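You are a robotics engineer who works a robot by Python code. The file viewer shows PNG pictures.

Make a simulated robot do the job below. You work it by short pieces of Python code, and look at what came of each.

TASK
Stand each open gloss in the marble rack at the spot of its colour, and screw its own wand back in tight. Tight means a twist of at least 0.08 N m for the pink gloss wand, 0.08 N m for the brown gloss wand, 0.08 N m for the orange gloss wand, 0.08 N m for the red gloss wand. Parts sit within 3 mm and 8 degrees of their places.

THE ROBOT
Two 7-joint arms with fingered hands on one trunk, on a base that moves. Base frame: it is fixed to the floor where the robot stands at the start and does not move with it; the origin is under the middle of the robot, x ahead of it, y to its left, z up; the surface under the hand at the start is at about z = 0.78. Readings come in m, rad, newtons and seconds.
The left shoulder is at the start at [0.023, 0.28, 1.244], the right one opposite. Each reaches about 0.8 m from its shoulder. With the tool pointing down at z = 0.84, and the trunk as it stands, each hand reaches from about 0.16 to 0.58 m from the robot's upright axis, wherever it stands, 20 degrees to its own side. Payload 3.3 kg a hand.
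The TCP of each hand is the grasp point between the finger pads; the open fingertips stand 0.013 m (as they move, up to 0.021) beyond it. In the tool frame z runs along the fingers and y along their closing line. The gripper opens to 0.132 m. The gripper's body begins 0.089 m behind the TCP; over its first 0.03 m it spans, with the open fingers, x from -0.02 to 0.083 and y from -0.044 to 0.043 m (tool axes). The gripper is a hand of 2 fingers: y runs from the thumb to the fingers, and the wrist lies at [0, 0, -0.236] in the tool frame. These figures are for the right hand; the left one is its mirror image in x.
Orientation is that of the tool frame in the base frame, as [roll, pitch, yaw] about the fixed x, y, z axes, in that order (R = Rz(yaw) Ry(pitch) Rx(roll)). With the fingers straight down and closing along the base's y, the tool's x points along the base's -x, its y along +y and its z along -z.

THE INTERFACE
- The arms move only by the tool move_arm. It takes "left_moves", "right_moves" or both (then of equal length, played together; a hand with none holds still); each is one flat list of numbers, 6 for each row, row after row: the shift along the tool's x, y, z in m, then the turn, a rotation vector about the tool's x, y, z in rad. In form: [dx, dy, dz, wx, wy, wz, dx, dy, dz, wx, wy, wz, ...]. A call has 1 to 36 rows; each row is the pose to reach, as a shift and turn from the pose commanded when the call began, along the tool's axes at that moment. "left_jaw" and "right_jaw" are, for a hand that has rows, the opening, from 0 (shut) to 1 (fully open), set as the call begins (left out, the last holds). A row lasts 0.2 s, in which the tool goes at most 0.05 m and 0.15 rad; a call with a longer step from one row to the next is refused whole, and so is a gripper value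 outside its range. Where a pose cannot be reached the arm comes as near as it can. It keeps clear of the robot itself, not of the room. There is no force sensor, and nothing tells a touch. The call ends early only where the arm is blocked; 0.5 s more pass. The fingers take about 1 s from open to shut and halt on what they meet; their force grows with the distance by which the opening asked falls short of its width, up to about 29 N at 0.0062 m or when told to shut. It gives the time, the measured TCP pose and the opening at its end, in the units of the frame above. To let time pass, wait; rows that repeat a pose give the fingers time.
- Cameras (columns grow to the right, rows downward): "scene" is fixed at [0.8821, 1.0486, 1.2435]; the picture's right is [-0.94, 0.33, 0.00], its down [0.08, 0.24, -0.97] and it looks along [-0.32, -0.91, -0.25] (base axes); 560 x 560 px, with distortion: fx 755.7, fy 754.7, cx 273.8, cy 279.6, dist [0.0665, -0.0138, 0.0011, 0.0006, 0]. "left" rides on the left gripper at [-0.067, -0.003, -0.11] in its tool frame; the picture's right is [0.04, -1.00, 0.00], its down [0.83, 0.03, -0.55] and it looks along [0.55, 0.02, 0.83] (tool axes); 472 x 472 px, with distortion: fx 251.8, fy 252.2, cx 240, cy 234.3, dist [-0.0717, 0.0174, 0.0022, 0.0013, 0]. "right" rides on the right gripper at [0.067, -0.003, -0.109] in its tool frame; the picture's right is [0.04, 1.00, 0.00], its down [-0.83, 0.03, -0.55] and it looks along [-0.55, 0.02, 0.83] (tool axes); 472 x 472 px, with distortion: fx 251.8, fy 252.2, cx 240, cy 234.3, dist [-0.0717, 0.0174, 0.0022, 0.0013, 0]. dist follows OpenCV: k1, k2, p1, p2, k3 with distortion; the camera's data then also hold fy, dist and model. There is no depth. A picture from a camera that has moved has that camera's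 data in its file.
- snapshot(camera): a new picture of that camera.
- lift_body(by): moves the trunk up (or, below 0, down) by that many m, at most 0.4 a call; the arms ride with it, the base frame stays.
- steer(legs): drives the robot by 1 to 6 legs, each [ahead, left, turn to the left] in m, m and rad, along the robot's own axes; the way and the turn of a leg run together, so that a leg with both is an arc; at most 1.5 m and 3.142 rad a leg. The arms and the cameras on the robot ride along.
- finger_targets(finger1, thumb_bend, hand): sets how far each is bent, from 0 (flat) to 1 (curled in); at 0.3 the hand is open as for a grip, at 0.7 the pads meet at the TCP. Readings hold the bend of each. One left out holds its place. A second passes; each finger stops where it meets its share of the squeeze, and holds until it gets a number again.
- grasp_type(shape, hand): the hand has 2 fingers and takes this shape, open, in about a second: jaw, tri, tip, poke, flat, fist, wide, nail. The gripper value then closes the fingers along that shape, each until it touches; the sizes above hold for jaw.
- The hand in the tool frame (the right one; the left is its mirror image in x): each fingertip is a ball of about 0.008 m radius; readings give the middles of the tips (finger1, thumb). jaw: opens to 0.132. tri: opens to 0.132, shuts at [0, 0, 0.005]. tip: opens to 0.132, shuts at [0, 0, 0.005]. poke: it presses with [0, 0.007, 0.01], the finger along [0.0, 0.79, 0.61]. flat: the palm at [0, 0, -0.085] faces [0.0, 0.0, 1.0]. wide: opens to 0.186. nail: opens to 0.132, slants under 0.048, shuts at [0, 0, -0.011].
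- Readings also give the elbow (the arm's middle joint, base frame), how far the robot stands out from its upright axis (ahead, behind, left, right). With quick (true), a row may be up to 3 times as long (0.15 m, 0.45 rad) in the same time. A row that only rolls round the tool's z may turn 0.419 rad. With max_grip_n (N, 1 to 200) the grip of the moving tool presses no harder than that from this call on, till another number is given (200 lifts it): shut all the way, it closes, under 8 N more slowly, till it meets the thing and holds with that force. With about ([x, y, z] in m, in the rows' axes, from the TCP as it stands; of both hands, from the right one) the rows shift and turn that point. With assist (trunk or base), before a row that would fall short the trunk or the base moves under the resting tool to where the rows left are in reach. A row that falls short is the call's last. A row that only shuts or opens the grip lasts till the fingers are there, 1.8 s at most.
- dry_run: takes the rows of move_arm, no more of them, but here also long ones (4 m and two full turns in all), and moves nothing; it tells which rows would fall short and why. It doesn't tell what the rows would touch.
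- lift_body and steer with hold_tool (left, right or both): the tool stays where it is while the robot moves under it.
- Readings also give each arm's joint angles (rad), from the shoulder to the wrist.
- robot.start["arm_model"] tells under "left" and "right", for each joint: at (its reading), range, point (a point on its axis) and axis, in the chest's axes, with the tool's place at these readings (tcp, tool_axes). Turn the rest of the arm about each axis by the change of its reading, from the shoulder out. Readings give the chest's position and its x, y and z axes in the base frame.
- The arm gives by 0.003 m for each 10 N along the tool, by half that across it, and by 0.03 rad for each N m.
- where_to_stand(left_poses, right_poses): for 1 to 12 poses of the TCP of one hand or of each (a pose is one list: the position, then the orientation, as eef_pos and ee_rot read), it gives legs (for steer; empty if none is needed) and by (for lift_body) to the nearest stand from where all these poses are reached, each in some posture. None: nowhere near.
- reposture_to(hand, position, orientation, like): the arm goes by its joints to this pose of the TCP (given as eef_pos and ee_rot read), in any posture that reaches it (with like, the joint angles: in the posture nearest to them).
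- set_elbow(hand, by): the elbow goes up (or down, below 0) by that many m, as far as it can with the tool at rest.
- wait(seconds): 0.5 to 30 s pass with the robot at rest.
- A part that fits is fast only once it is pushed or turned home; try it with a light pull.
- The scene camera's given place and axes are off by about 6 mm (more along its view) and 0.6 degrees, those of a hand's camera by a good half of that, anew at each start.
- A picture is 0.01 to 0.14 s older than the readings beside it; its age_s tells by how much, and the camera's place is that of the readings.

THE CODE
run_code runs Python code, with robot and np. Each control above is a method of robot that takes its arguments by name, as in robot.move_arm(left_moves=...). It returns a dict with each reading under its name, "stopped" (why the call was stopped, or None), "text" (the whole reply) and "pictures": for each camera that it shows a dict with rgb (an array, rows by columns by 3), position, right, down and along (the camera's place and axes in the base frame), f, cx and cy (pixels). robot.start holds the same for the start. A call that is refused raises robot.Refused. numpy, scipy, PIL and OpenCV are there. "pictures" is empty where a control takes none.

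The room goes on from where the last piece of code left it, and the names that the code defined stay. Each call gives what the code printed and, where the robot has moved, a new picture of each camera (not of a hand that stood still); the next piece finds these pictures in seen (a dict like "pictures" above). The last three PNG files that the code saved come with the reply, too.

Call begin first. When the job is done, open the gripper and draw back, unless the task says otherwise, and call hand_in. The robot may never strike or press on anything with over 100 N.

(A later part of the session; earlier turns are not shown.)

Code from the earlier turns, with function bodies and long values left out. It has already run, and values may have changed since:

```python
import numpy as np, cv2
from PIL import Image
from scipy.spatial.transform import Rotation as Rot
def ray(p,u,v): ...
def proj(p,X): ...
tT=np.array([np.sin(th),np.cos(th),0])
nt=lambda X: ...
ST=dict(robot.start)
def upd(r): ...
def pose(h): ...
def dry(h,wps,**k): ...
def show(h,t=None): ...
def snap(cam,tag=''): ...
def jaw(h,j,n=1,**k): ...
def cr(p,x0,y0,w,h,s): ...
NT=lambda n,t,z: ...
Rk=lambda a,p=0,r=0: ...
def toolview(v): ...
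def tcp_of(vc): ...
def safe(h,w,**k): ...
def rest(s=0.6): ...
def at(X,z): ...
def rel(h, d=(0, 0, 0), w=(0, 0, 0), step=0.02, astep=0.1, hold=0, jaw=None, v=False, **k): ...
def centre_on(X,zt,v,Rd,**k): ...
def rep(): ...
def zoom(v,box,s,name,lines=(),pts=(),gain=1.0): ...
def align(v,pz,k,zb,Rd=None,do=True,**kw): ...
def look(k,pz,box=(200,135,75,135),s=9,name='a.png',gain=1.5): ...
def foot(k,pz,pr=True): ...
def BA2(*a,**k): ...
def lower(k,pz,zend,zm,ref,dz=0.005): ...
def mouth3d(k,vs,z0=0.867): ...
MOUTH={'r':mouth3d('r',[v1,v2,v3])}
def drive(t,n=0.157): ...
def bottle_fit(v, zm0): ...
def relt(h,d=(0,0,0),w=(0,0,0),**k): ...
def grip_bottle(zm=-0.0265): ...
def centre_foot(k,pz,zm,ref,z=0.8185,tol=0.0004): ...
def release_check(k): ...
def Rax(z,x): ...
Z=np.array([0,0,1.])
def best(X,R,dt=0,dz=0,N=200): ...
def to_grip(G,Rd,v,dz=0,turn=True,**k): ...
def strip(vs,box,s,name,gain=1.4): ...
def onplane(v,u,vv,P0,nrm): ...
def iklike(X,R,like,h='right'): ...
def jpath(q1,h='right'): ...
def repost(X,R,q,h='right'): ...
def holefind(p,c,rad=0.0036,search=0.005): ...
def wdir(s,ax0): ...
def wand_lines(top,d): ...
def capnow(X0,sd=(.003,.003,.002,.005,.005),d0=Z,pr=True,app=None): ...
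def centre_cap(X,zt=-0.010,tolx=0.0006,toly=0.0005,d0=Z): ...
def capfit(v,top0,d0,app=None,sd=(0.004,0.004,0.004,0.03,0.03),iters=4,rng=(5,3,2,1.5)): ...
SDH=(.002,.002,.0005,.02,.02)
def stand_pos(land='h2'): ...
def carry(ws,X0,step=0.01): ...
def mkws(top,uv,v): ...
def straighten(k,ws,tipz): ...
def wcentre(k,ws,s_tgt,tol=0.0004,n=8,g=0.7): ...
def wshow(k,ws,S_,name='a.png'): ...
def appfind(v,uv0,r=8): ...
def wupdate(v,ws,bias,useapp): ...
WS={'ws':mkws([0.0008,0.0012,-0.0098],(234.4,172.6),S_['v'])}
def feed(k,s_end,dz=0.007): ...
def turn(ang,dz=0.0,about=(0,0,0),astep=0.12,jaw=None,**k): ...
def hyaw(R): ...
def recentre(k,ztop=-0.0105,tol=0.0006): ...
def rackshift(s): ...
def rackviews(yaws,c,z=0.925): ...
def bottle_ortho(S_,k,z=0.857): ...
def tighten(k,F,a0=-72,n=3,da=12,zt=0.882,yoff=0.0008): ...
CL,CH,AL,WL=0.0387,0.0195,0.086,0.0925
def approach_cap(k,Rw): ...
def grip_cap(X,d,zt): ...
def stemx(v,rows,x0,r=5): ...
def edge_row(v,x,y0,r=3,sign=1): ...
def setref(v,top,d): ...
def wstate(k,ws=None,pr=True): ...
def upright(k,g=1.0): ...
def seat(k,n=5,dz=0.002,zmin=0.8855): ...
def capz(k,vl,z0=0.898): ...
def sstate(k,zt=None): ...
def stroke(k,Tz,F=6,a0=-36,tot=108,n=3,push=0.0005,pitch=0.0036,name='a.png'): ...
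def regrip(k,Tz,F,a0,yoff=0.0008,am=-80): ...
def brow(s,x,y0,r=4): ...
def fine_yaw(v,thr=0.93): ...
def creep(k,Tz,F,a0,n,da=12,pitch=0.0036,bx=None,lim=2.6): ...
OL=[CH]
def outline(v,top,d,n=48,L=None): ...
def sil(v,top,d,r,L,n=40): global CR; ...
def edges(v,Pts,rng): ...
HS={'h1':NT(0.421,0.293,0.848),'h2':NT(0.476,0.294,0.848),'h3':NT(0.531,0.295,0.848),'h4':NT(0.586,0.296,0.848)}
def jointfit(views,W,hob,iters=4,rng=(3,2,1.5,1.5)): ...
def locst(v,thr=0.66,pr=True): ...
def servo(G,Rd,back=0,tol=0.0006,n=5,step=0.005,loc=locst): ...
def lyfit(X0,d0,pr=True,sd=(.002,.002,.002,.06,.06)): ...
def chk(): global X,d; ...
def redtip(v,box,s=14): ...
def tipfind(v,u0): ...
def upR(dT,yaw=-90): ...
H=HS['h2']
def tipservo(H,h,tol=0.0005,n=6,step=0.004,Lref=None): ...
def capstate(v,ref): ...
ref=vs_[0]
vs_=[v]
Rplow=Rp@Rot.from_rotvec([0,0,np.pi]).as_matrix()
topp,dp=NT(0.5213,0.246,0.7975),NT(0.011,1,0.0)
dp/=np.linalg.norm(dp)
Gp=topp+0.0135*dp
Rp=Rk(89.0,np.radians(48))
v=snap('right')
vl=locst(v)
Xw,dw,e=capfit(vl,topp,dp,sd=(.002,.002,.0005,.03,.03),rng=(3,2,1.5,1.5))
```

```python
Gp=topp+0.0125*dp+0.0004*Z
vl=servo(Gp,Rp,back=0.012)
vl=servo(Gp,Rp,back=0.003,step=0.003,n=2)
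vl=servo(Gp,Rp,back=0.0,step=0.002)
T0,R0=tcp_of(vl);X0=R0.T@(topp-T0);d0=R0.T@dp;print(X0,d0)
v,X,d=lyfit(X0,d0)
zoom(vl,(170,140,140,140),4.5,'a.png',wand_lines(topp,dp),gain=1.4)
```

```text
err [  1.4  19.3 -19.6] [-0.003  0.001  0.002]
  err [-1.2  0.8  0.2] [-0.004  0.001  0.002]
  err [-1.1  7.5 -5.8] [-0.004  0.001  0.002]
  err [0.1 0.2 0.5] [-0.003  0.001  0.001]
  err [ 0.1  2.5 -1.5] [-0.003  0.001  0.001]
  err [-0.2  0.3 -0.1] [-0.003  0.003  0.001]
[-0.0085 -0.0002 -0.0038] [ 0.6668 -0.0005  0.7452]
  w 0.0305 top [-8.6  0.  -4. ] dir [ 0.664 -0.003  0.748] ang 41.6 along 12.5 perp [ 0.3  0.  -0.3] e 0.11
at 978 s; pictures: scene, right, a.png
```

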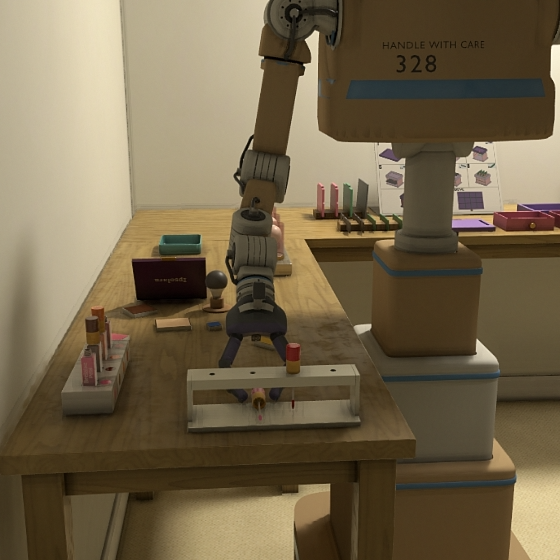

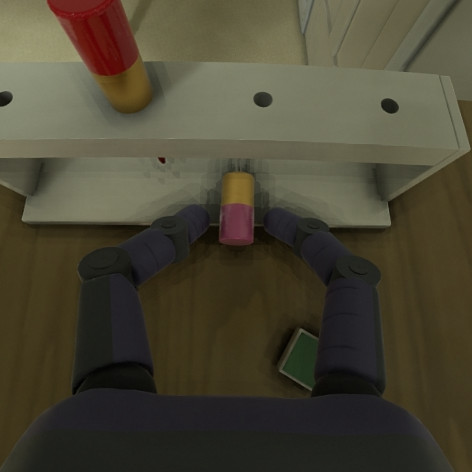

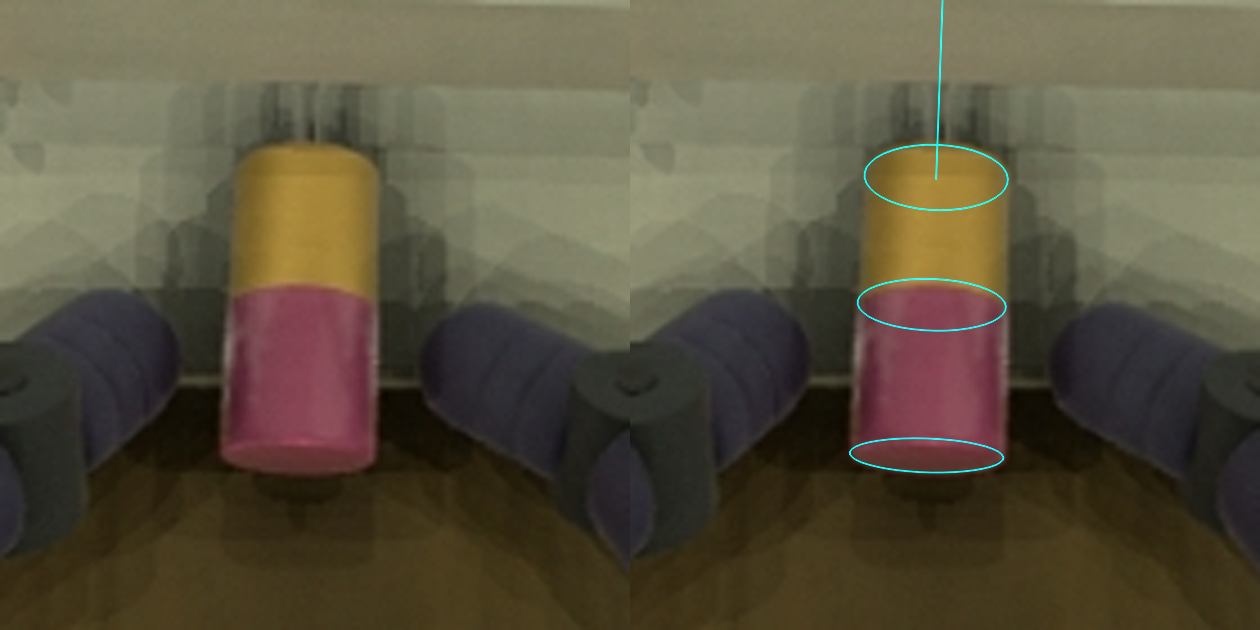

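```python
vs_=[v]
jaw('right',0.0,max_grip_n=6);rest(0.6);v,X,d=lyfit(X0,d0);vs_.append(v);X1=X.copy()
rel('right',(0,0,0.005),step=0.002);rest(0.8);chk()
rel('right',-0.035*tT+0.008*Z,step=0.005);rest(0.5);chk()
rel('right',-0.045*tT+0.004*Z,step=0.006);rest(0.5);chk()
strip(vs_,(200,70,75,190),3.9,'a.png')
```

```text
w 0.0152 top [-8.6 -0.6 -4.6] dir [ 0.656 -0.002  0.755] ang 41.0 along 12.9 perp [ 0.1  0.7 -0.1] e 0.10
  w 0.0152 top [-8.3 -0.7 -4.9] dir [0.642 0.003 0.767] ang 39.9 along 12.9 perp [-0.   0.6  0. ] e 0.11
  w 0.0152 top [-8.3 -0.6 -4.8] dir [ 0.64  -0.004  0.769] ang 39.8 along 12.9 perp [ 0.1  0.6 -0.1] e 0.13
  w 0.0156 top [-8.2 -0.7 -5. ] dir [0.641 0.    0.767] ang 39.9 along 12.9 perp [-0.1  0.7  0.1] e 0.08
at 987 s; pictures: scene, right, a.png
```

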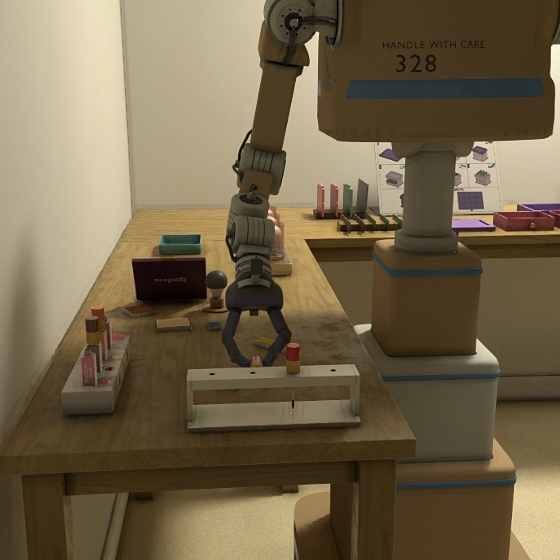

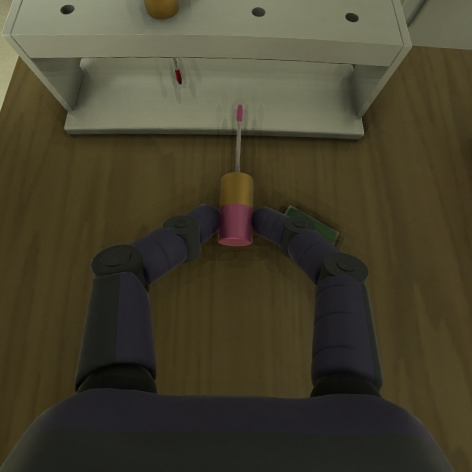

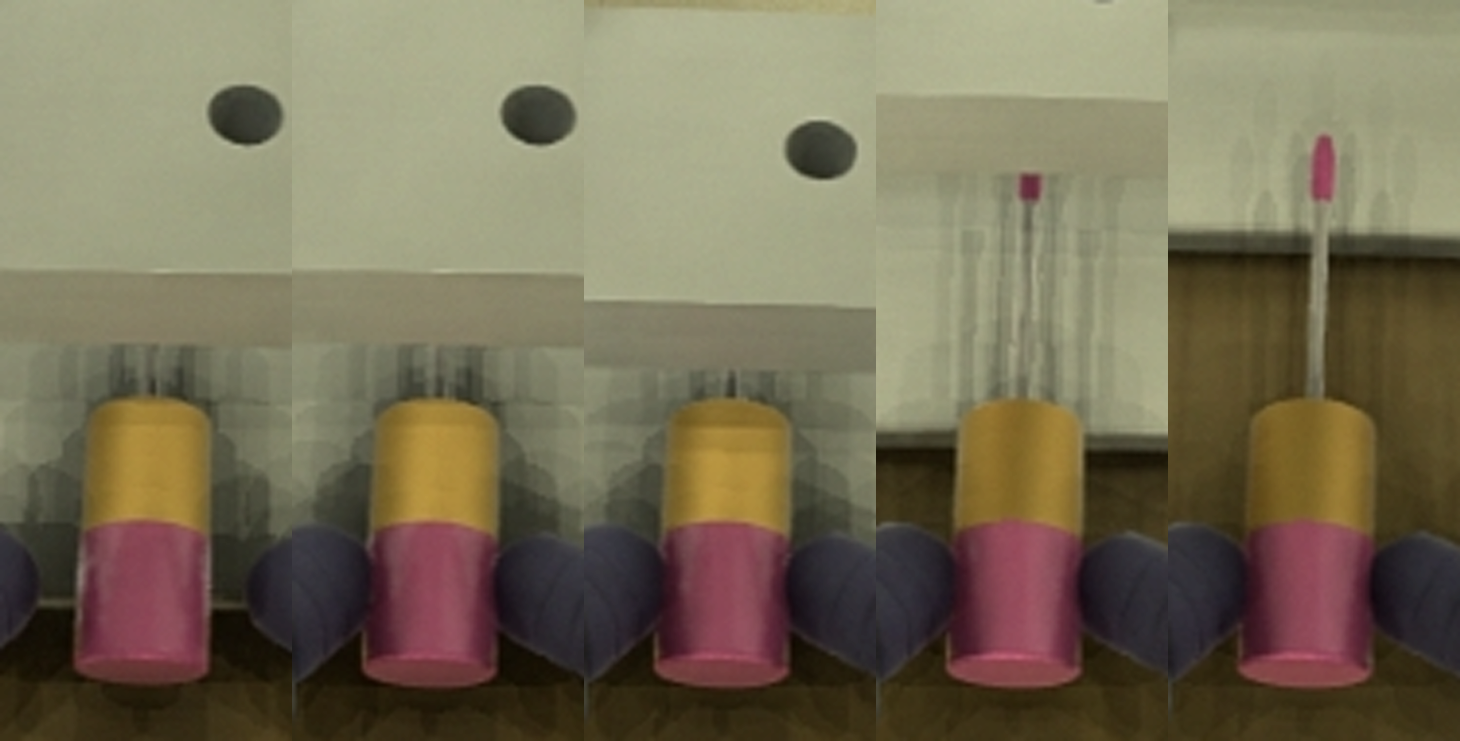

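```python
XR=np.array([-0.0084,-0.0006,-0.0047]);v=vs_[-1];tv=toolview(v);U0=(239.8,104.1)
o,dd=ray(tv,*U0);b=(o-XR)@dd;c=(o-XR)@(o-XR)-0.0923**2;s_=-b+np.sqrt(b*b-c);tipT=o+dd*s_;DR=(tipT-XR)/0.0923
print(tipT,DR,np.degrees(np.arctan2(DR[0],DR[2])),tipfind(v,U0))
vs_=[v];X1=X.copy()
safe('right',[(NT(0.515,0.165,0.895),Rp)],step=0.008);rest(0.5);vs_.append(snap('right'));print(tipfind(vs_[-1],U0),ST['right_gripper_width'])
for i in range(2):
    assert ST['right_gripper_width']>0.01
    turn(-np.pi/2,astep=0.08);rest(0.5);vs_.append(snap('right'));print(tipfind(vs_[-1],U0),ST['right_gripper_width'])
Ru=upR(DR);H=HS['h4']
w=[(NT(0.54,0.19,0.945),Ru),(H+[0,0,0.018]-Ru@tipT,Ru)]
print(dry('right',w+[(H-[0,0,0.054]-Ru@tipT,Ru)]))
strip(vs_,(200,70,75,190),4.5,'a.png')
```

```text
[ 0.0526 -0.0005  0.0645] [0.6611 0.001  0.7503] 41.38750090714436 [239.3437 113.067 ]
right [0.5403 0.0199 0.8985] [ 3.141 -0.839  1.289] w 0.0156 q [-0.35  0.18  0.24  1.99 -0.37 -0.77  1.92]  perr(mm) [-0.1 -0.5  3.5] rerr [ 0.001 -0.001  0.001]
[239.3095 113.1334] 0.0156
[239.1188 112.9973] 0.0156
[239.0973 112.6038] 0.0156
every row is in reach
right fingertips at the last pose, as now bent (base frame): [[0.629, 0.134, 0.874], [0.659, 0.125, 0.874]]
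at 1000 s; pictures: scene, right, a.png
```

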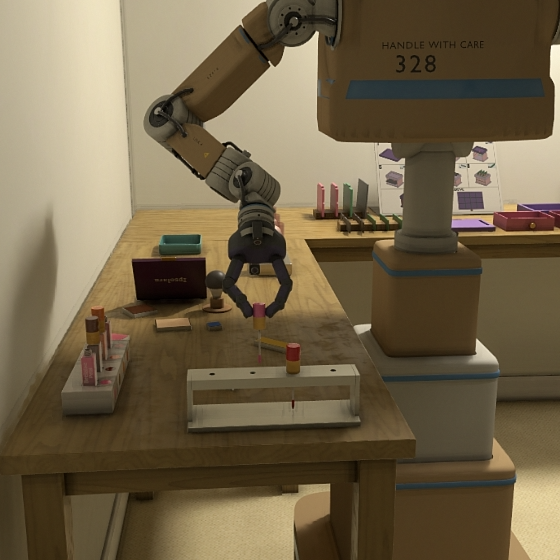

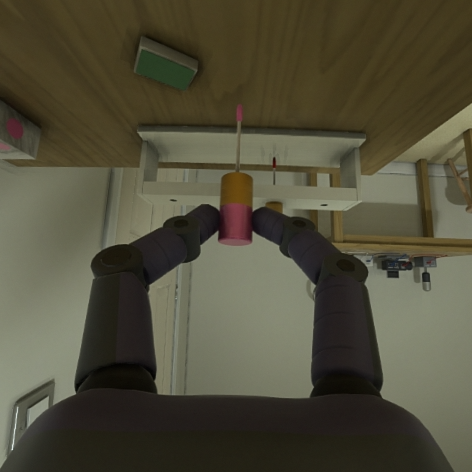

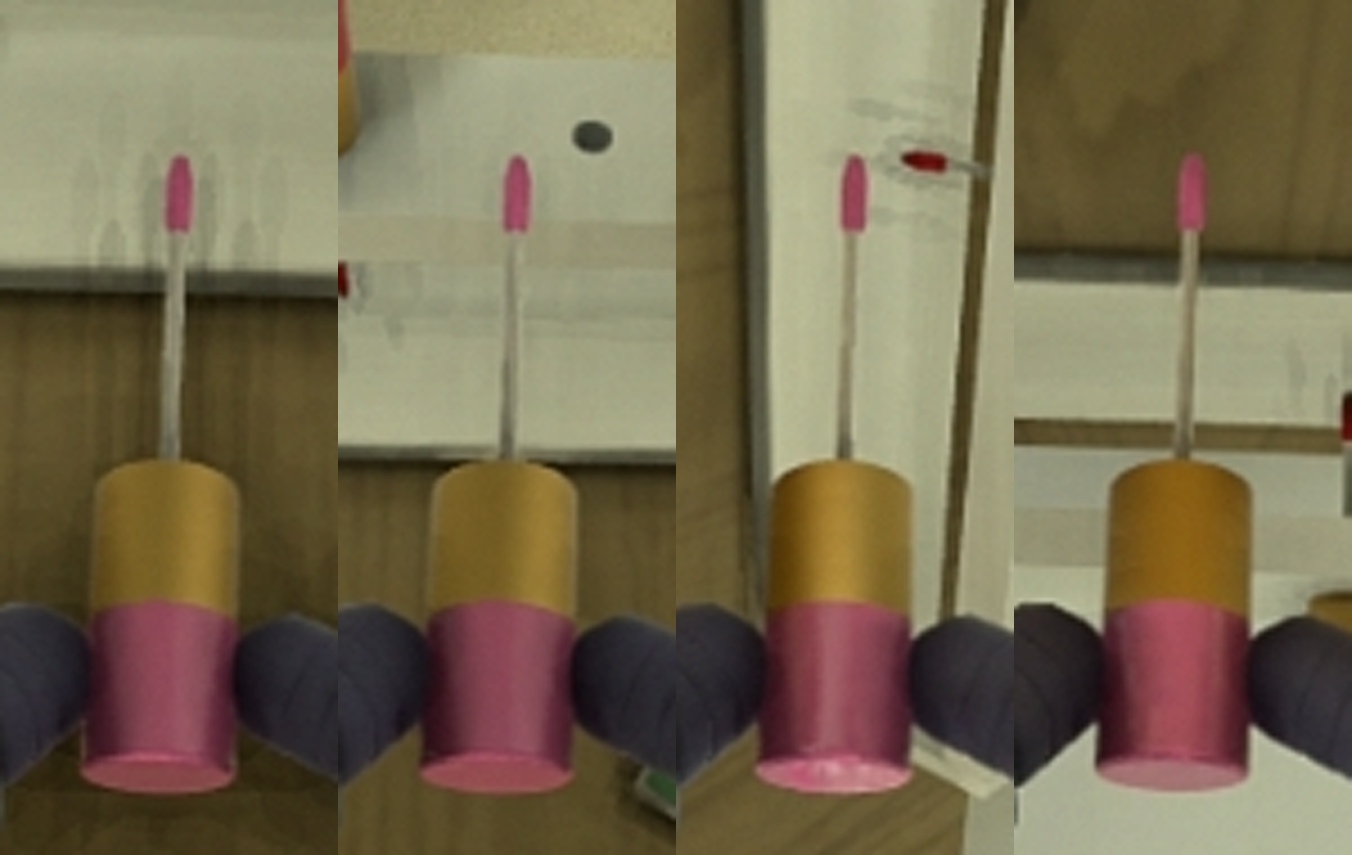

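```python
U0=(239.55,103.7);o,dd=ray(tv,*U0);b=(o-XR)@dd;c=(o-XR)@(o-XR)-0.0923**2;tipT=o+dd*(-b+np.sqrt(b*b-c));DR=(tipT-XR)/0.0923;print(np.degrees(np.arctan2(DR[0],DR[2])));Ru=upR(DR)
safe('right',[(NT(0.54,0.19,0.945),Ru),(H+[0,0,0.018]-Ru@tipT,Ru)],step=0.008,astep=0.05);rest(0.6);print(nt(np.array(ST['right_elbow'])))
vl=tipservo(H,0.012,tol=0.001);vl=tipservo(H,0.005);print(tipfind(vl,U0))
s=snap('scene');T,R=tcp_of(vl);tip=T+R@tipT
uh=proj(s,H);print('pred rows above hole: tip',uh-proj(s,tip),'app top',uh-proj(s,tip-0.0137*(R@DR)))
Image.fromarray(np.hstack([cr(s,200,348,28,36,20),np.clip(cr(vl,222,78,36,45,16)*1.3,0,255).astype(np.uint8)])).save('a.png')
f=np.asarray(s['rgb']).astype(float);print(np.round(f[355:380,211:218].sum(2)/3).astype(int).T);print(np.round((f[355:380,211:218,0]-f[355:380,211:218,1])).astype(int).T)
```

```text
41.60222860845285
right [0.6422 0.1268 0.9508] [ 3.139  0.726 -1.841] w 0.0156 q [ 0.38  0.89 -0.41  1.57 -0.71 -0.63 -0.27]  perr(mm) [0.1 2.  1.7] rerr [ 0.     0.001 -0.003]
[ 0.6557 -0.1101  1.1722]
  err [ 0.7 -2.3 -6.8] tilt [-0.002  0.001] w 0.0156
  err [-0.1  0.3  0.2] tilt [-0.001  0.002] w 0.0156
  err [-0.1  0.3 -6.8] tilt [-0.001  0.002] w 0.0156
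  err [ 0.7 -0.2  0.4] tilt [-0.001  0.001] w 0.0156
  err [-0.   0.3  0.2] tilt [-0.001  0.002] w 0.0156
[239.0667 112.8401]
pred rows above hole: tip [0.0807 3.3983] app top [ 0.2809 12.9739]
[[ 91  95  95  92  89  89  85  70  61  60  60  55  49  45  46  48  85 111  19  11  81 105  99 102  99]
 [ 81  83  83  81  85  85  84  63  57  56  52  48  43  35  32  32  80 108  19  14  91 110 101 103 101]
 [ 64  65  64  63  63  64  66  66  66  63  59  56  54  74 108 113 113 108  23  18 102 114 110 112 106]
 [ 65  65  66  65  66  65  66  64  64  63  62  60  55  94 114 112 110 111  57  50 112 114 111 112 105]
 [ 64  64  64  64  62  62  61  61  59  61  57  55  50  90 108 106 104 107 102 105 115 114 114 113 107]
 [ 63  62  60  61  56  56  57  58  58  58  55  55  51  91 108 103 101 112 114 115 115 113 113 117 109]
 [ 57  59  58  58  60  59  59  60  62  59  59  60  53  94 121 117 118 116 115 115 114 114 113 116 108]]
[[14 14 15 14 15 17 22 32 40 44 45 43 41 37 31 24 15  9  6  6  8 11 11 11 11]
 [15 15 15 15 16 17 22 30 38 42 43 42 39 35 29 23 15  9  6  6  8 10 11 10 11]
 [16 17 16 17 17 17 20 24 29 31 32 31 29 26 21 17 13  8  6  7  9 11 10 10 11]
 [17 18 17 18 18 18 18 19 20 22 22 22 20 17 14 12 11  9  7  9 11 11 11 11 11]
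 [16 17 18 20 19 17 17 18 18 18 18 18 17 13 12 11 11 10 10 10 11 11 11 11 11]
 [16 17 18 18 19 17 17 17 17 18 17 17 15 14 11 11 11 11 11 12 11 11 11 11 10]
 [16 17 17 18 18 17 17 17 17 17 16 16 16 14 13 12 11 11 11 12 11 11 11 12 11]]
at 1009 s; pictures: scene, right, a.png
```

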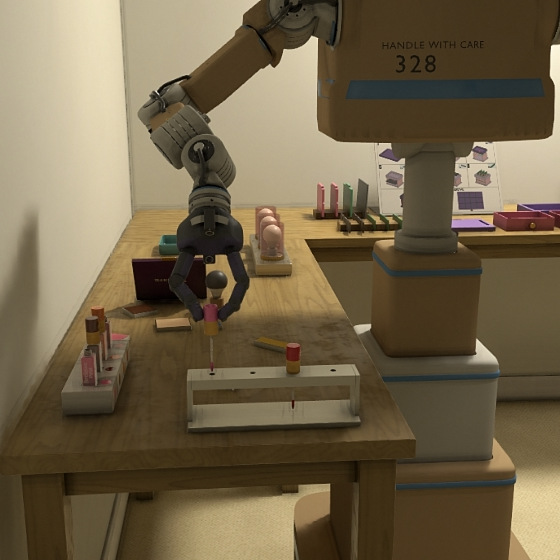

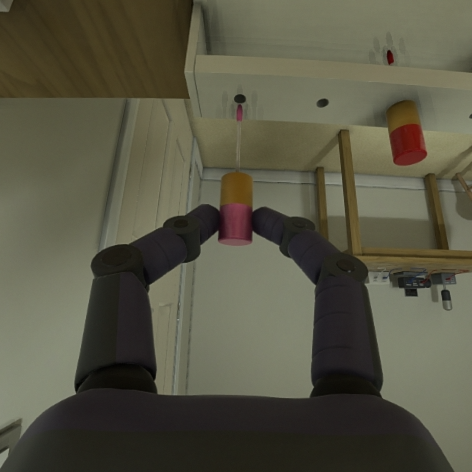

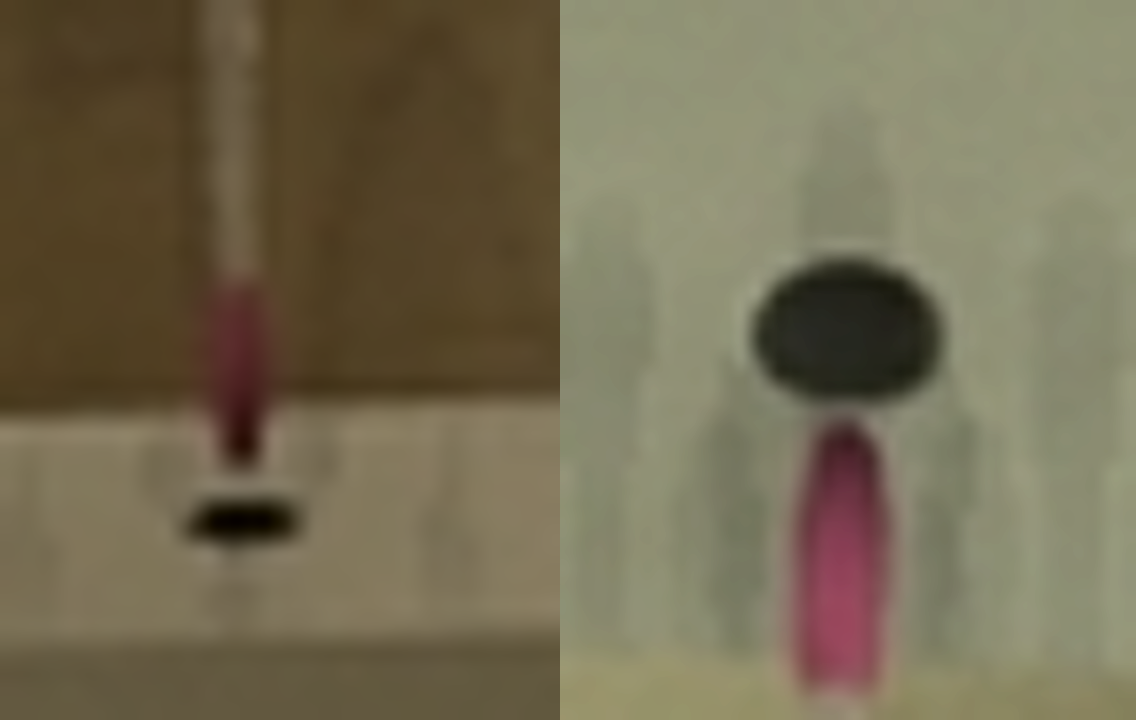

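```python
tipT=tipT+0.0012*dd;LR=np.linalg.norm(tipT-XR);DR=(tipT-XR)/LR;print(LR,np.degrees(np.arctan2(DR[0],DR[2])))
vs_=[tipservo(H,0.003,step=0.002)];ref=vs_[0]
for h in (-0.003,-0.010,-0.022,-0.036,-0.049,-(LR-0.0377)+0.001):
    vs_.append(tipservo(H,h,tol=0.001,n=3,step=0.002 if h>-0.012 else 0.003));cs=capstate(vs_[-1],ref);print(cs)
    if np.abs(cs).max()>0.7: print('cap shifted');break
strip(vs_,(210,80,55,175),3.8,'a.png',gain=1.3)
```

```text
0.09311247340224889 41.056433730155725
  err [-0.  -0.6 -1. ] tilt [-0.001  0.011] w 0.0156
  err [ 0.2 -0.1 -0.8] tilt [-0.001  0.011] w 0.0156
  err [ 0.1  0.  -6.9] tilt [-0.001  0.011] w 0.0156
  err [ 0.8 -0.7  1.6] tilt [-0.001  0.01 ] w 0.0156
  err [ 0.9 -0.1 -0.7] tilt [-0.     0.011] w 0.0156
[-0.01  0.02]
  err [ 0.9 -0.1 -7.7] tilt [-0.     0.011] w 0.0156
  err [-0.6  2.2 -0.6] tilt [-0.     0.012] w 0.0156
  err [-0.6 -0.3 -0.4] tilt [-0.001  0.012] w 0.0156
[ 0.03 -0.02]
  err [ -0.6  -0.3 -12.4] tilt [-0.001  0.012] w 0.0156
  err [-0.6 -0.5  0.7] tilt [-0.001  0.012] w 0.0156
[ 0.01 -0.01]
  err [ -0.6  -0.5 -13.3] tilt [-0.001  0.012] w 0.0156
  err [-0.3 -0.1 -1.5] tilt [-0.     0.012] w 0.0156
  err [-0.2 -0.2  1.1] tilt [-0.002  0.012] w 0.0156
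[ 0.   -0.06]
  err [ -0.1  -0.6 -13. ] tilt [-0.001  0.012] w 0.0156
  err [0.3 1.  0.6] tilt [-0.     0.013] w 0.0156
  err [0.2 0.8 0.7] tilt [-0.     0.013] w 0.0156
[0.05 0.02]
  err [ 0.4  0.5 -4.5] tilt [-0.     0.013] w 0.0156
  err [-0.1 -1.  -0.5] tilt [0.    0.012] w 0.0156
  err [-0.3  0.5 -0.5] tilt [-0.001  0.012] w 0.0156
[ 0.05 -0.21]
at 1026 s; pictures: scene, right, a.png
```

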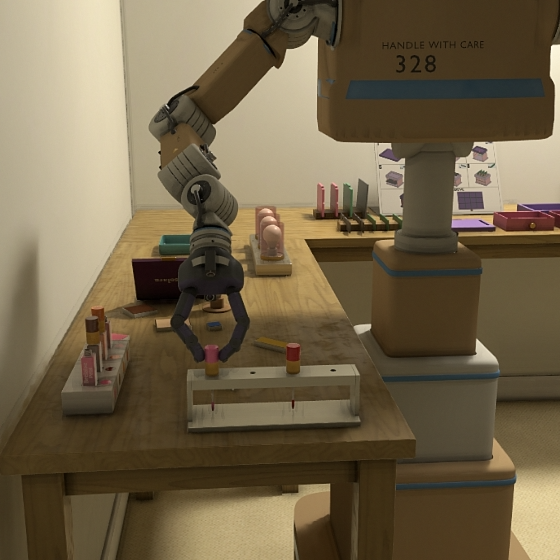

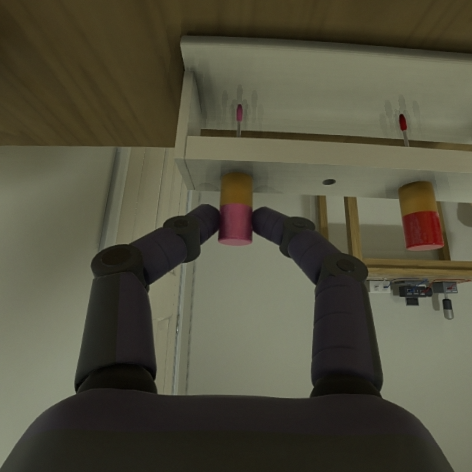

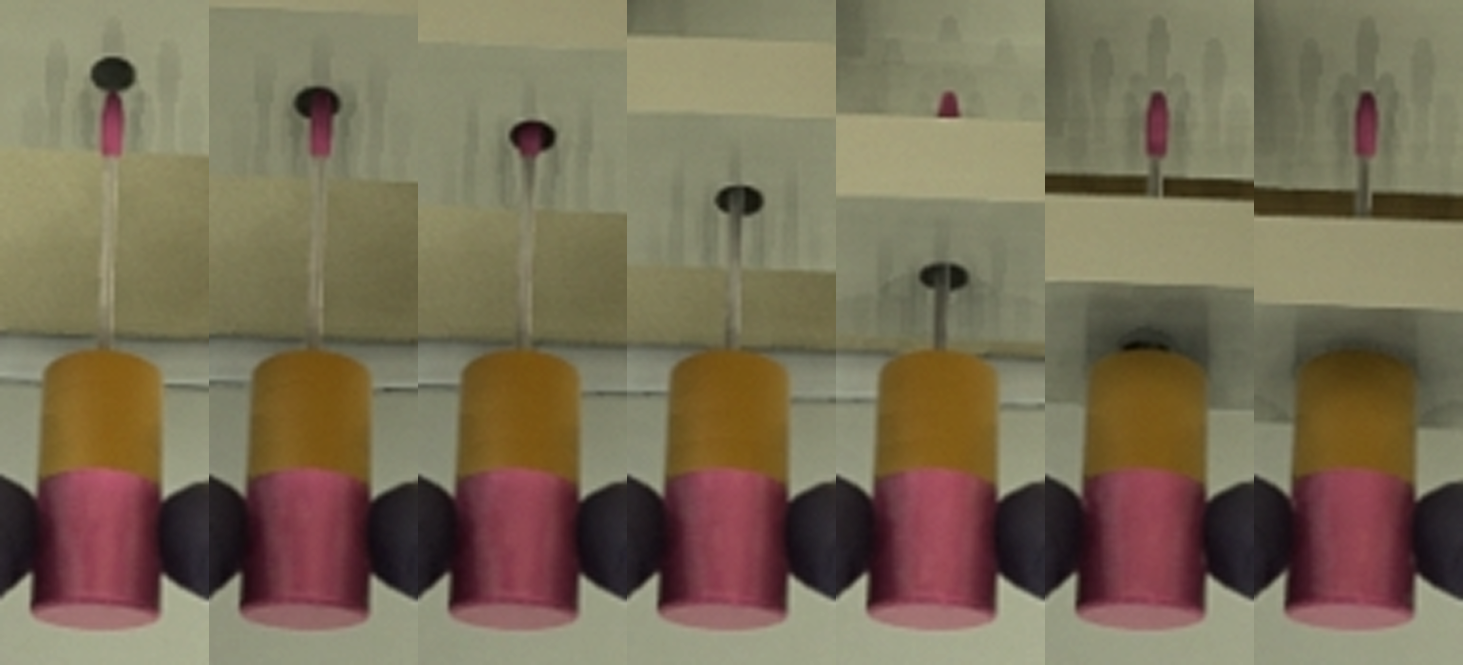

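```python
rel('right',(0,0,-0.0008));rest(0.5)
jaw('right',0.24);rest(0.6);v=snap('right');print(capstate(v,ref))
relt('right',(0,0,-0.05),step=0.008)
safe('right',[(NT(0.55,0.14,0.97),Rk(-90,-0.5))],step=0.02)
r=upd(robot.set_elbow(hand='right',by=0.15));show('right');print(nt(np.array(ST['right_elbow'])))
print(dry('right',[(NT(0.55,0.13,0.97),Rk(-90))]))
```

```text
[-0.59  1.12]
right [ 0.5681 -0.0103  0.9697] [-3.134  0.505 -1.834] w 0.0321 q [ 0.24  1.14 -0.37  2.16 -1.25 -0.72  0.5 ]  perr(mm) [ 0.7  2.8 -0.3] rerr [ 0.003 -0.008 -0.002]
right [ 0.5676 -0.0106  0.9707] [-3.138  0.504 -1.834] w 0.0321 q [ 1.87  1.24 -2.46  2.2  -0.61 -0.62  0.67] 
[ 0.7033 -0.0905  1.3548]
every row is in reach
right fingertips at the last pose, as now bent (base frame): [[0.542, -0.019, 0.964], [0.589, -0.031, 0.964]]
at 1035 s; pictures: scene, right
```

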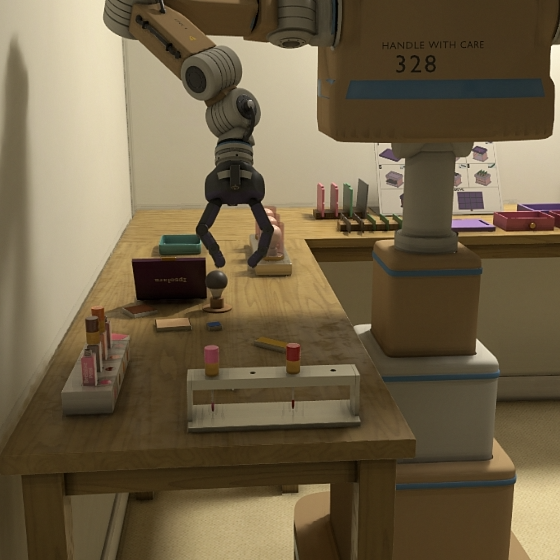

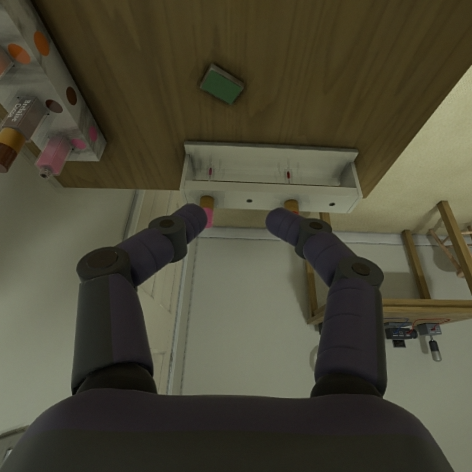

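```python
safe('right',[(NT(0.56,0.14,0.96),Rk(-90))],step=0.02);rest(0.5)
drive(-0.089)
Rw=Rk(-90)
def over_cap(h):
    X0=at(HS[h],0.8857)
    safe('right',[(at(X0,.95),Rw),(at(X0,.92),Rw)],jaw=0.26,step=0.015);rest()
    for zt in (0.897,0.8745):
        v=snap('right');vl=locst(v);X,d,e=capfit(vl,X0,-Z,sd=(.003,.003,.0002,.005,.005));print(nt(X),nt(X-X0),e);assert np.linalg.norm(X-X0)<0.005
        centre_on(X,zt,vl,Rw,step=0.006);rest()
    v=snap('right');vl=locst(v);T,R=tcp_of(vl);X,d,e=capfit(toolview(v),np.array([0,0,T[2]-0.8857]),Z,sd=(.003,.003,.0003,.01,.01));print(nt(T),X,d,e)
    zoom(toolview(v),(195,140,85,130),7,'a.png',wand_lines(X,d),gain=1.5);return v,X,d
v,X,d=over_cap('h4')
```

```text
right [ 0.5773 -0.0187  0.9584] [ 3.14  -0.004 -1.835] w 0.0321 q [ 1.77  0.95 -2.18  1.73 -1.11  0.04  0.76]  perr(mm) [ 0.3 -2.9 -1.6] rerr [-0.003  0.003  0.001]
base [ 0.1511 -0.0946  0.    ] [ 0.1201 -0.1318  1.308 ]
right [0.6416 0.1258 0.9173] [ 3.139 -0.002 -1.834] w 0.0339 q [ 1.64  0.91 -2.19  1.51 -1.    0.07  0.61]  perr(mm) [-1.9 -1.9 -2.7] rerr [-0.001  0.003  0.002]
holes ['h1', 'h3'] corr [ 0.6 -0.1  0.5 -0.  -0.1  0.2]
[0.5858 0.2963 0.8857] [0.0003 0.0002 0.    ] 0.14284621854136945
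shift mm [  1.8   1.2 -20.7] turn [-0.0013 -0.0026 -0.002 ]
holes ['h1', 'h3'] corr [ 1.4 -0.4  0.5  0.1  0.  -0.1]
[0.5859 0.2966 0.8857] [0.0004 0.0005 0.    ] 0.2643176555566067
shift mm [ -0.7  -0.5 -25.4] turn [-0.0005 -0.0025 -0.002 ]
holes ['h3'] corr [ 0.5 -0.4 -0.2  0.1  0.2 -0. ]
[0.5864 0.2952 0.8753] [-0.0011  0.0005 -0.0104] [-0.0013  0.002   1.    ] 0.20333968938031632
at 1045 s; pictures: scene, right, left, a.png
```

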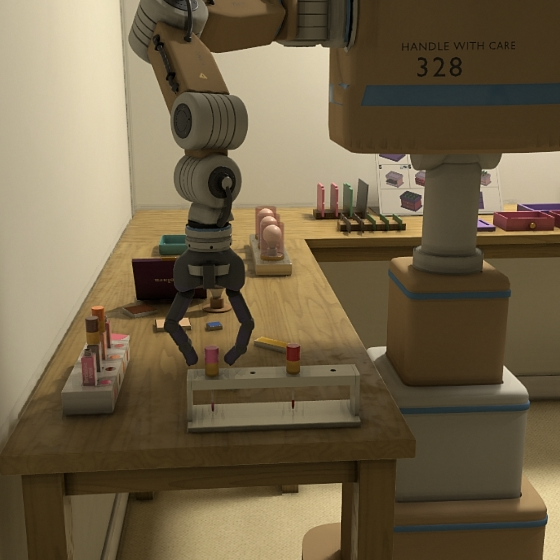

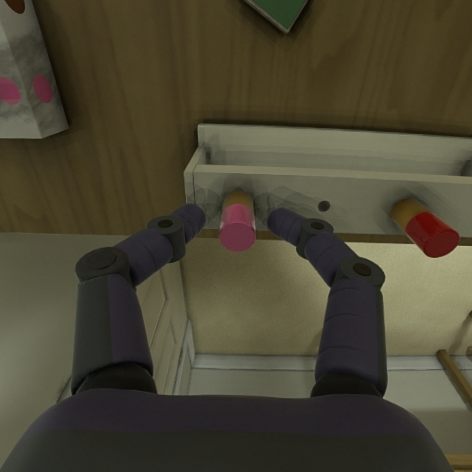

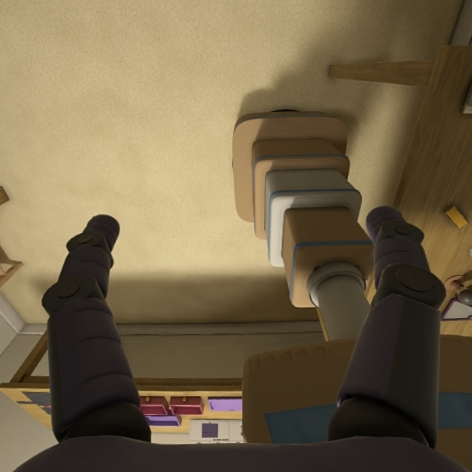

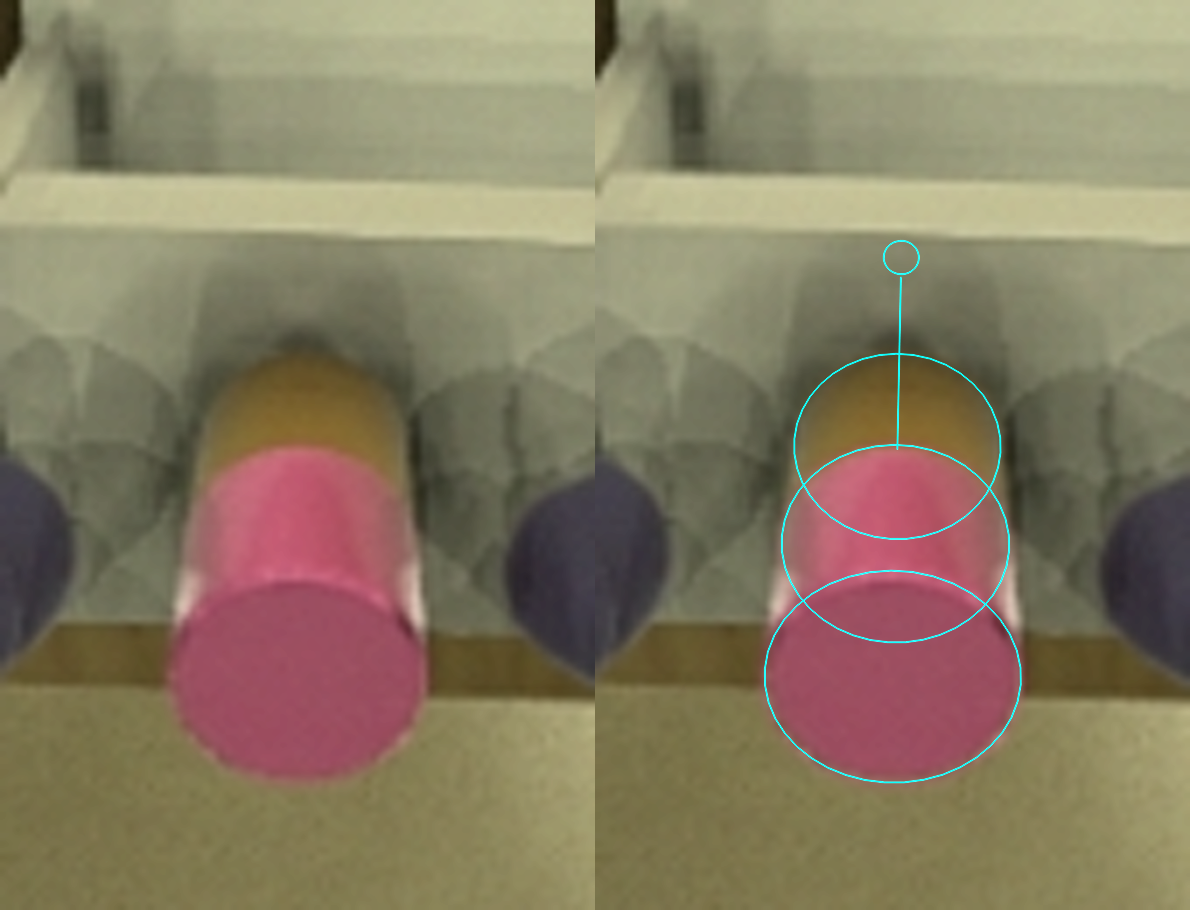

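```python
def take_cap():
    for i in range(6):
        v=snap('right');vl=locst(v,pr=False);T,R=tcp_of(vl);zt=0.5*(T[2]+pose('right')[0][2])-0.8857
        X,d,e=capfit(toolview(v),np.array([0,0,zt]),Z,sd=(.003,.003,.0002,.005,.005));print('  top',np.round(X*1e3,1))
        e=np.array([X[0],X[1]+0.0002,0])
        if abs(e[0])<0.0006 and abs(e[1])<0.0006: break
        relt('right',0.75*e);rest(0.5)
    vs=[v]
    jaw('right',0.2);rest(0.5);jaw('right',0.0,max_grip_n=6);rest(0.6)
    v,X,d=capnow([X[0],X[1],zt],SDH);vs.append(v);assert ST['right_gripper_width']>0.011
    rel('right',(0,0,0.003),step=0.002);rest(0.8);v,X1,d=capnow([X[0],X[1],zt],SDH);vs.append(v);assert np.linalg.norm(X1-X)<0.002
    for dz in (0.018,0.025,0.028):
        rel('right',(0,0,dz),step=0.005);rest(0.5);v,X1,d=capnow([X[0],X[1],zt],SDH);vs.append(v);assert np.linalg.norm(X1-X)<0.003
    strip(vs,(205,150,65,115),3.8,'a.png');return v,X1,zt
v,X,zt=take_cap();print(zt,nt(pose('right')[0]))
a,q=appfind(v,(236.5,176));print(a,q,mkws([X[0],X[1],zt],a,v))
```

```text
top [ -1.2   0.5 -10.3]
  top [-0.1  0.5 -9.9]
  top [  0.5  -0.6 -10.2]
  t 1050.6 w 0.0148 tips [ -0.6  16.1   4.5  -0.2 -14.5   3.6] top [  0.1   1.  -10.1] dir [ 0.001 -0.002] e 0.18
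  t 1052.1 w 0.0148 tips [ -0.6  16.1   4.5  -0.2 -14.5   3.6] top [  0.1   1.1 -10.1] dir [ 0.001 -0.005] e 0.17
  t 1053.9 w 0.0148 tips [ -0.6  16.1   4.5  -0.2 -14.5   3.6] top [  0.1   1.1 -10.2] dir [-0.001 -0.007] e 0.13
  t 1055.7 w 0.0146 tips [ -0.6  16.1   4.5   0.3 -14.8   5.3] top [  0.1   0.7 -10.2] dir [-0.001 -0.001] e 0.18
  t 1057.9 w 0.0146 tips [ -0.6  16.1   4.5   0.3 -14.8   5.3] top [  0.1   0.7 -10.2] dir [-0.001 -0.002] e 0.16
-0.010182979212063237 [0.5851 0.2976 0.947 ]
[237.3136 174.0735] 41.5 (array([ 0.0001,  0.0007, -0.0102]), array([ 0.0043, -0.01  ,  0.9999]))
at 1058 s; pictures: scene, right, a.png
```

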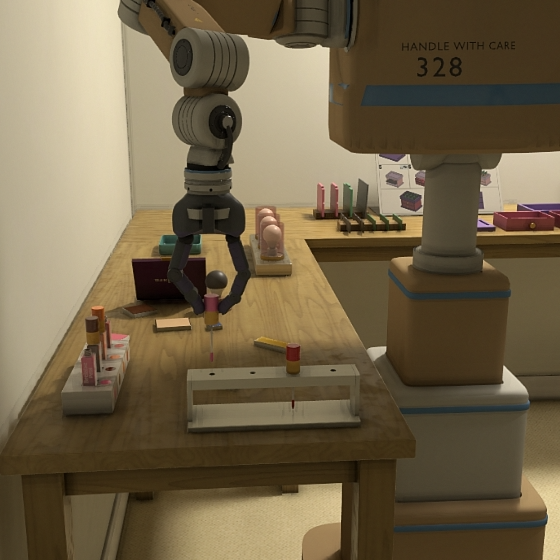

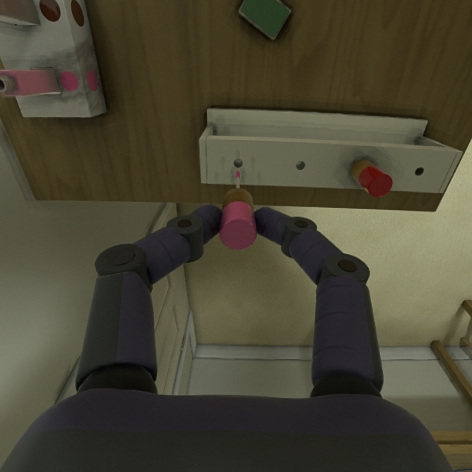

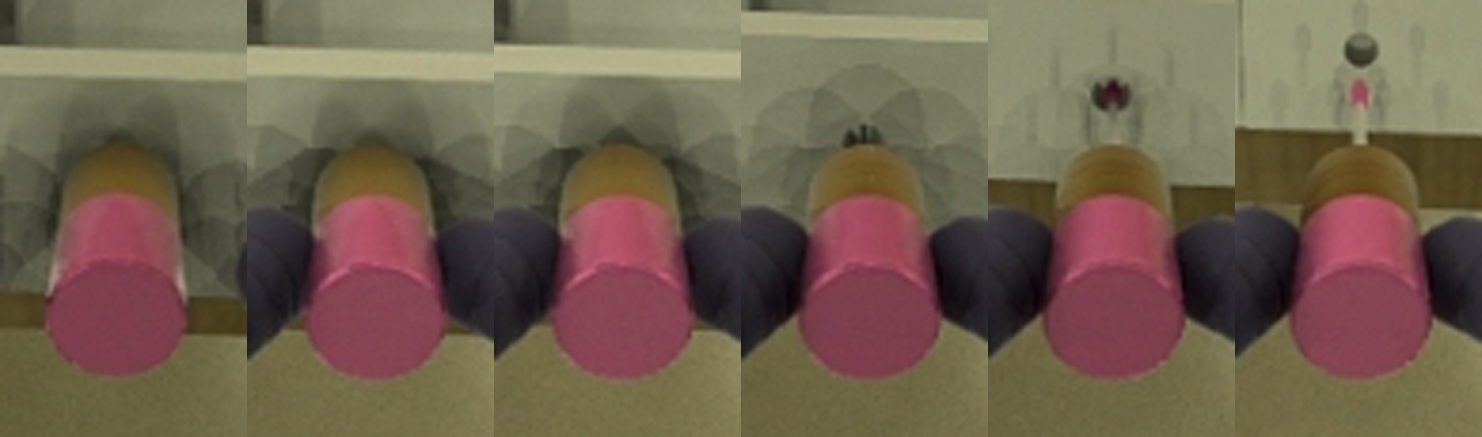

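```python
k='p';ws0=mkws([X[0],X[1],zt],a,v)
print(dry('right',[(NT(0.68,0.26,0.962),Rw),(at(MOUTH[k],0.962),Rw),(at(MOUTH[k],0.882),Rw),(at(MOUTH[k],0.882),Rk(-145)),(at(MOUTH[k],0.882),Rk(-35))]))
v,X,d=carry([(NT(0.67,0.27,0.962),Rw),(at(MOUTH[k],0.963),Rw)],X,step=0.008);rest(0.5)
v=snap('right');print(appfind(v,(237.3,174)))
zoom(toolview(v),(200,135,75,125),7,'a.png',wand_lines(*ws0),gain=1.5)
```

```text
every row is in reach
right fingertips at the last pose, as now bent (base frame): [[0.784, 0.014, 0.878], [0.808, 0.034, 0.878]]
right [0.7169 0.0822 0.9642] [-3.139 -0.003 -1.834] w 0.0146 q [ 1.77  1.12 -2.17  1.46 -1.16  0.13  0.34]  perr(mm) [-1.   2.3  2.2] rerr [-0.004 -0.002  0.002]
  t 1061.4 w 0.0146 tips [ -0.6  16.1   4.5   0.3 -14.8   5.3] top [  0.1   0.7 -10.2] dir [-0.002 -0.004] e 0.11
right [0.7965 0.0221 0.9606] [ 3.14   0.003 -1.832] w 0.0146 q [ 1.77  1.24 -2.22  1.21 -1.15  0.22 -0.  ]  perr(mm) [ 0.5 -1.4 -2.4] rerr [0.003 0.001 0.004]
  t 1064.5 w 0.0146 tips [ -0.6  16.1   4.5   0.3 -14.8   5.3] top [  0.1   0.7 -10. ] dir [-0.005 -0.002] e 0.11
(array([237.301 , 174.2954]), np.float64(32.0))
at 1065 s; pictures: scene, right, a.png
```

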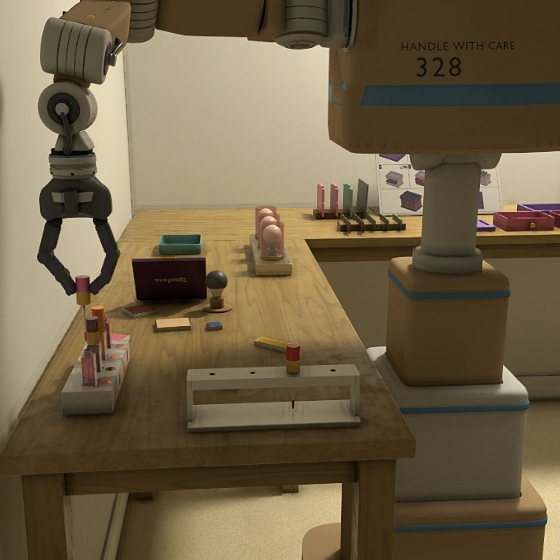

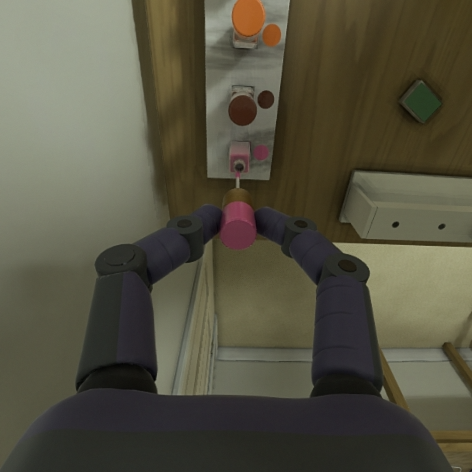

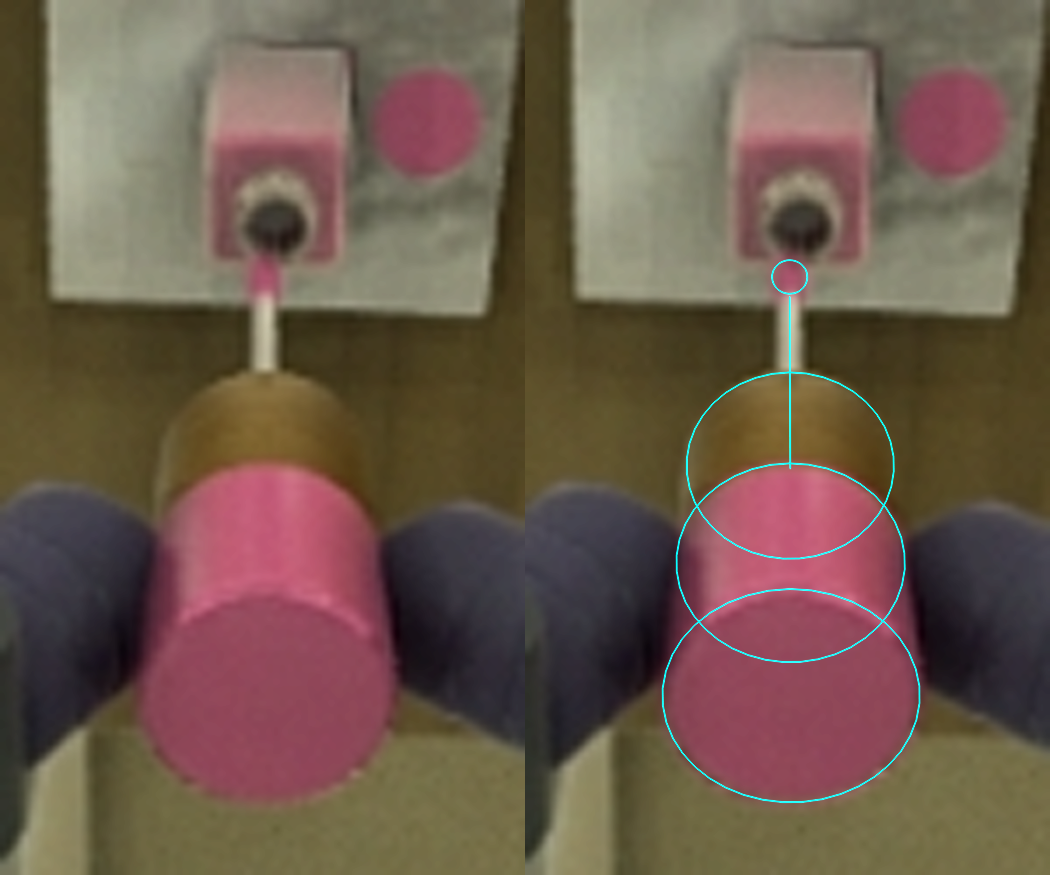

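```python
setref(v,ws0[0],ws0[1])
straighten(k,None,0.009)
S_=wcentre(k,None,0.091+0.0045);wshow(k,WS['ws'],S_)
```

```text
{'ws': (array([ 0.0001,  0.0007, -0.0102]), array([ 0.0043, -0.0085,  1.    ])), 'bias': (array([-0.0001,  0.0001,  0.0001]), None), 'ea': np.float64(-0.4043854762275316), 'ec': np.float64(-0.16969057390303988)}
  off [ 1.15 -0.95] tip 13.4 cap 67.2 tilt [ 0.008 -0.001] | top [  0.1   0.7 -10.2] [ 0.004 -0.01 ] edge -0.01 w 0.0146
  off [-0.17 -0.03] tip 9.8 cap 63.6 tilt [-0.002 -0.003] | top [  0.1   0.7 -10.2] [ 0.004 -0.01 ] edge -0.02 w 0.0146
  off [-0.25  0.18] tip 4.0 cap 57.8 tilt [-0.004 -0.004] | top [  0.1   0.8 -10.2] [ 0.005 -0.01 ] edge -0.03 w 0.0146
at 1068 s; pictures: scene, right, a.png
```

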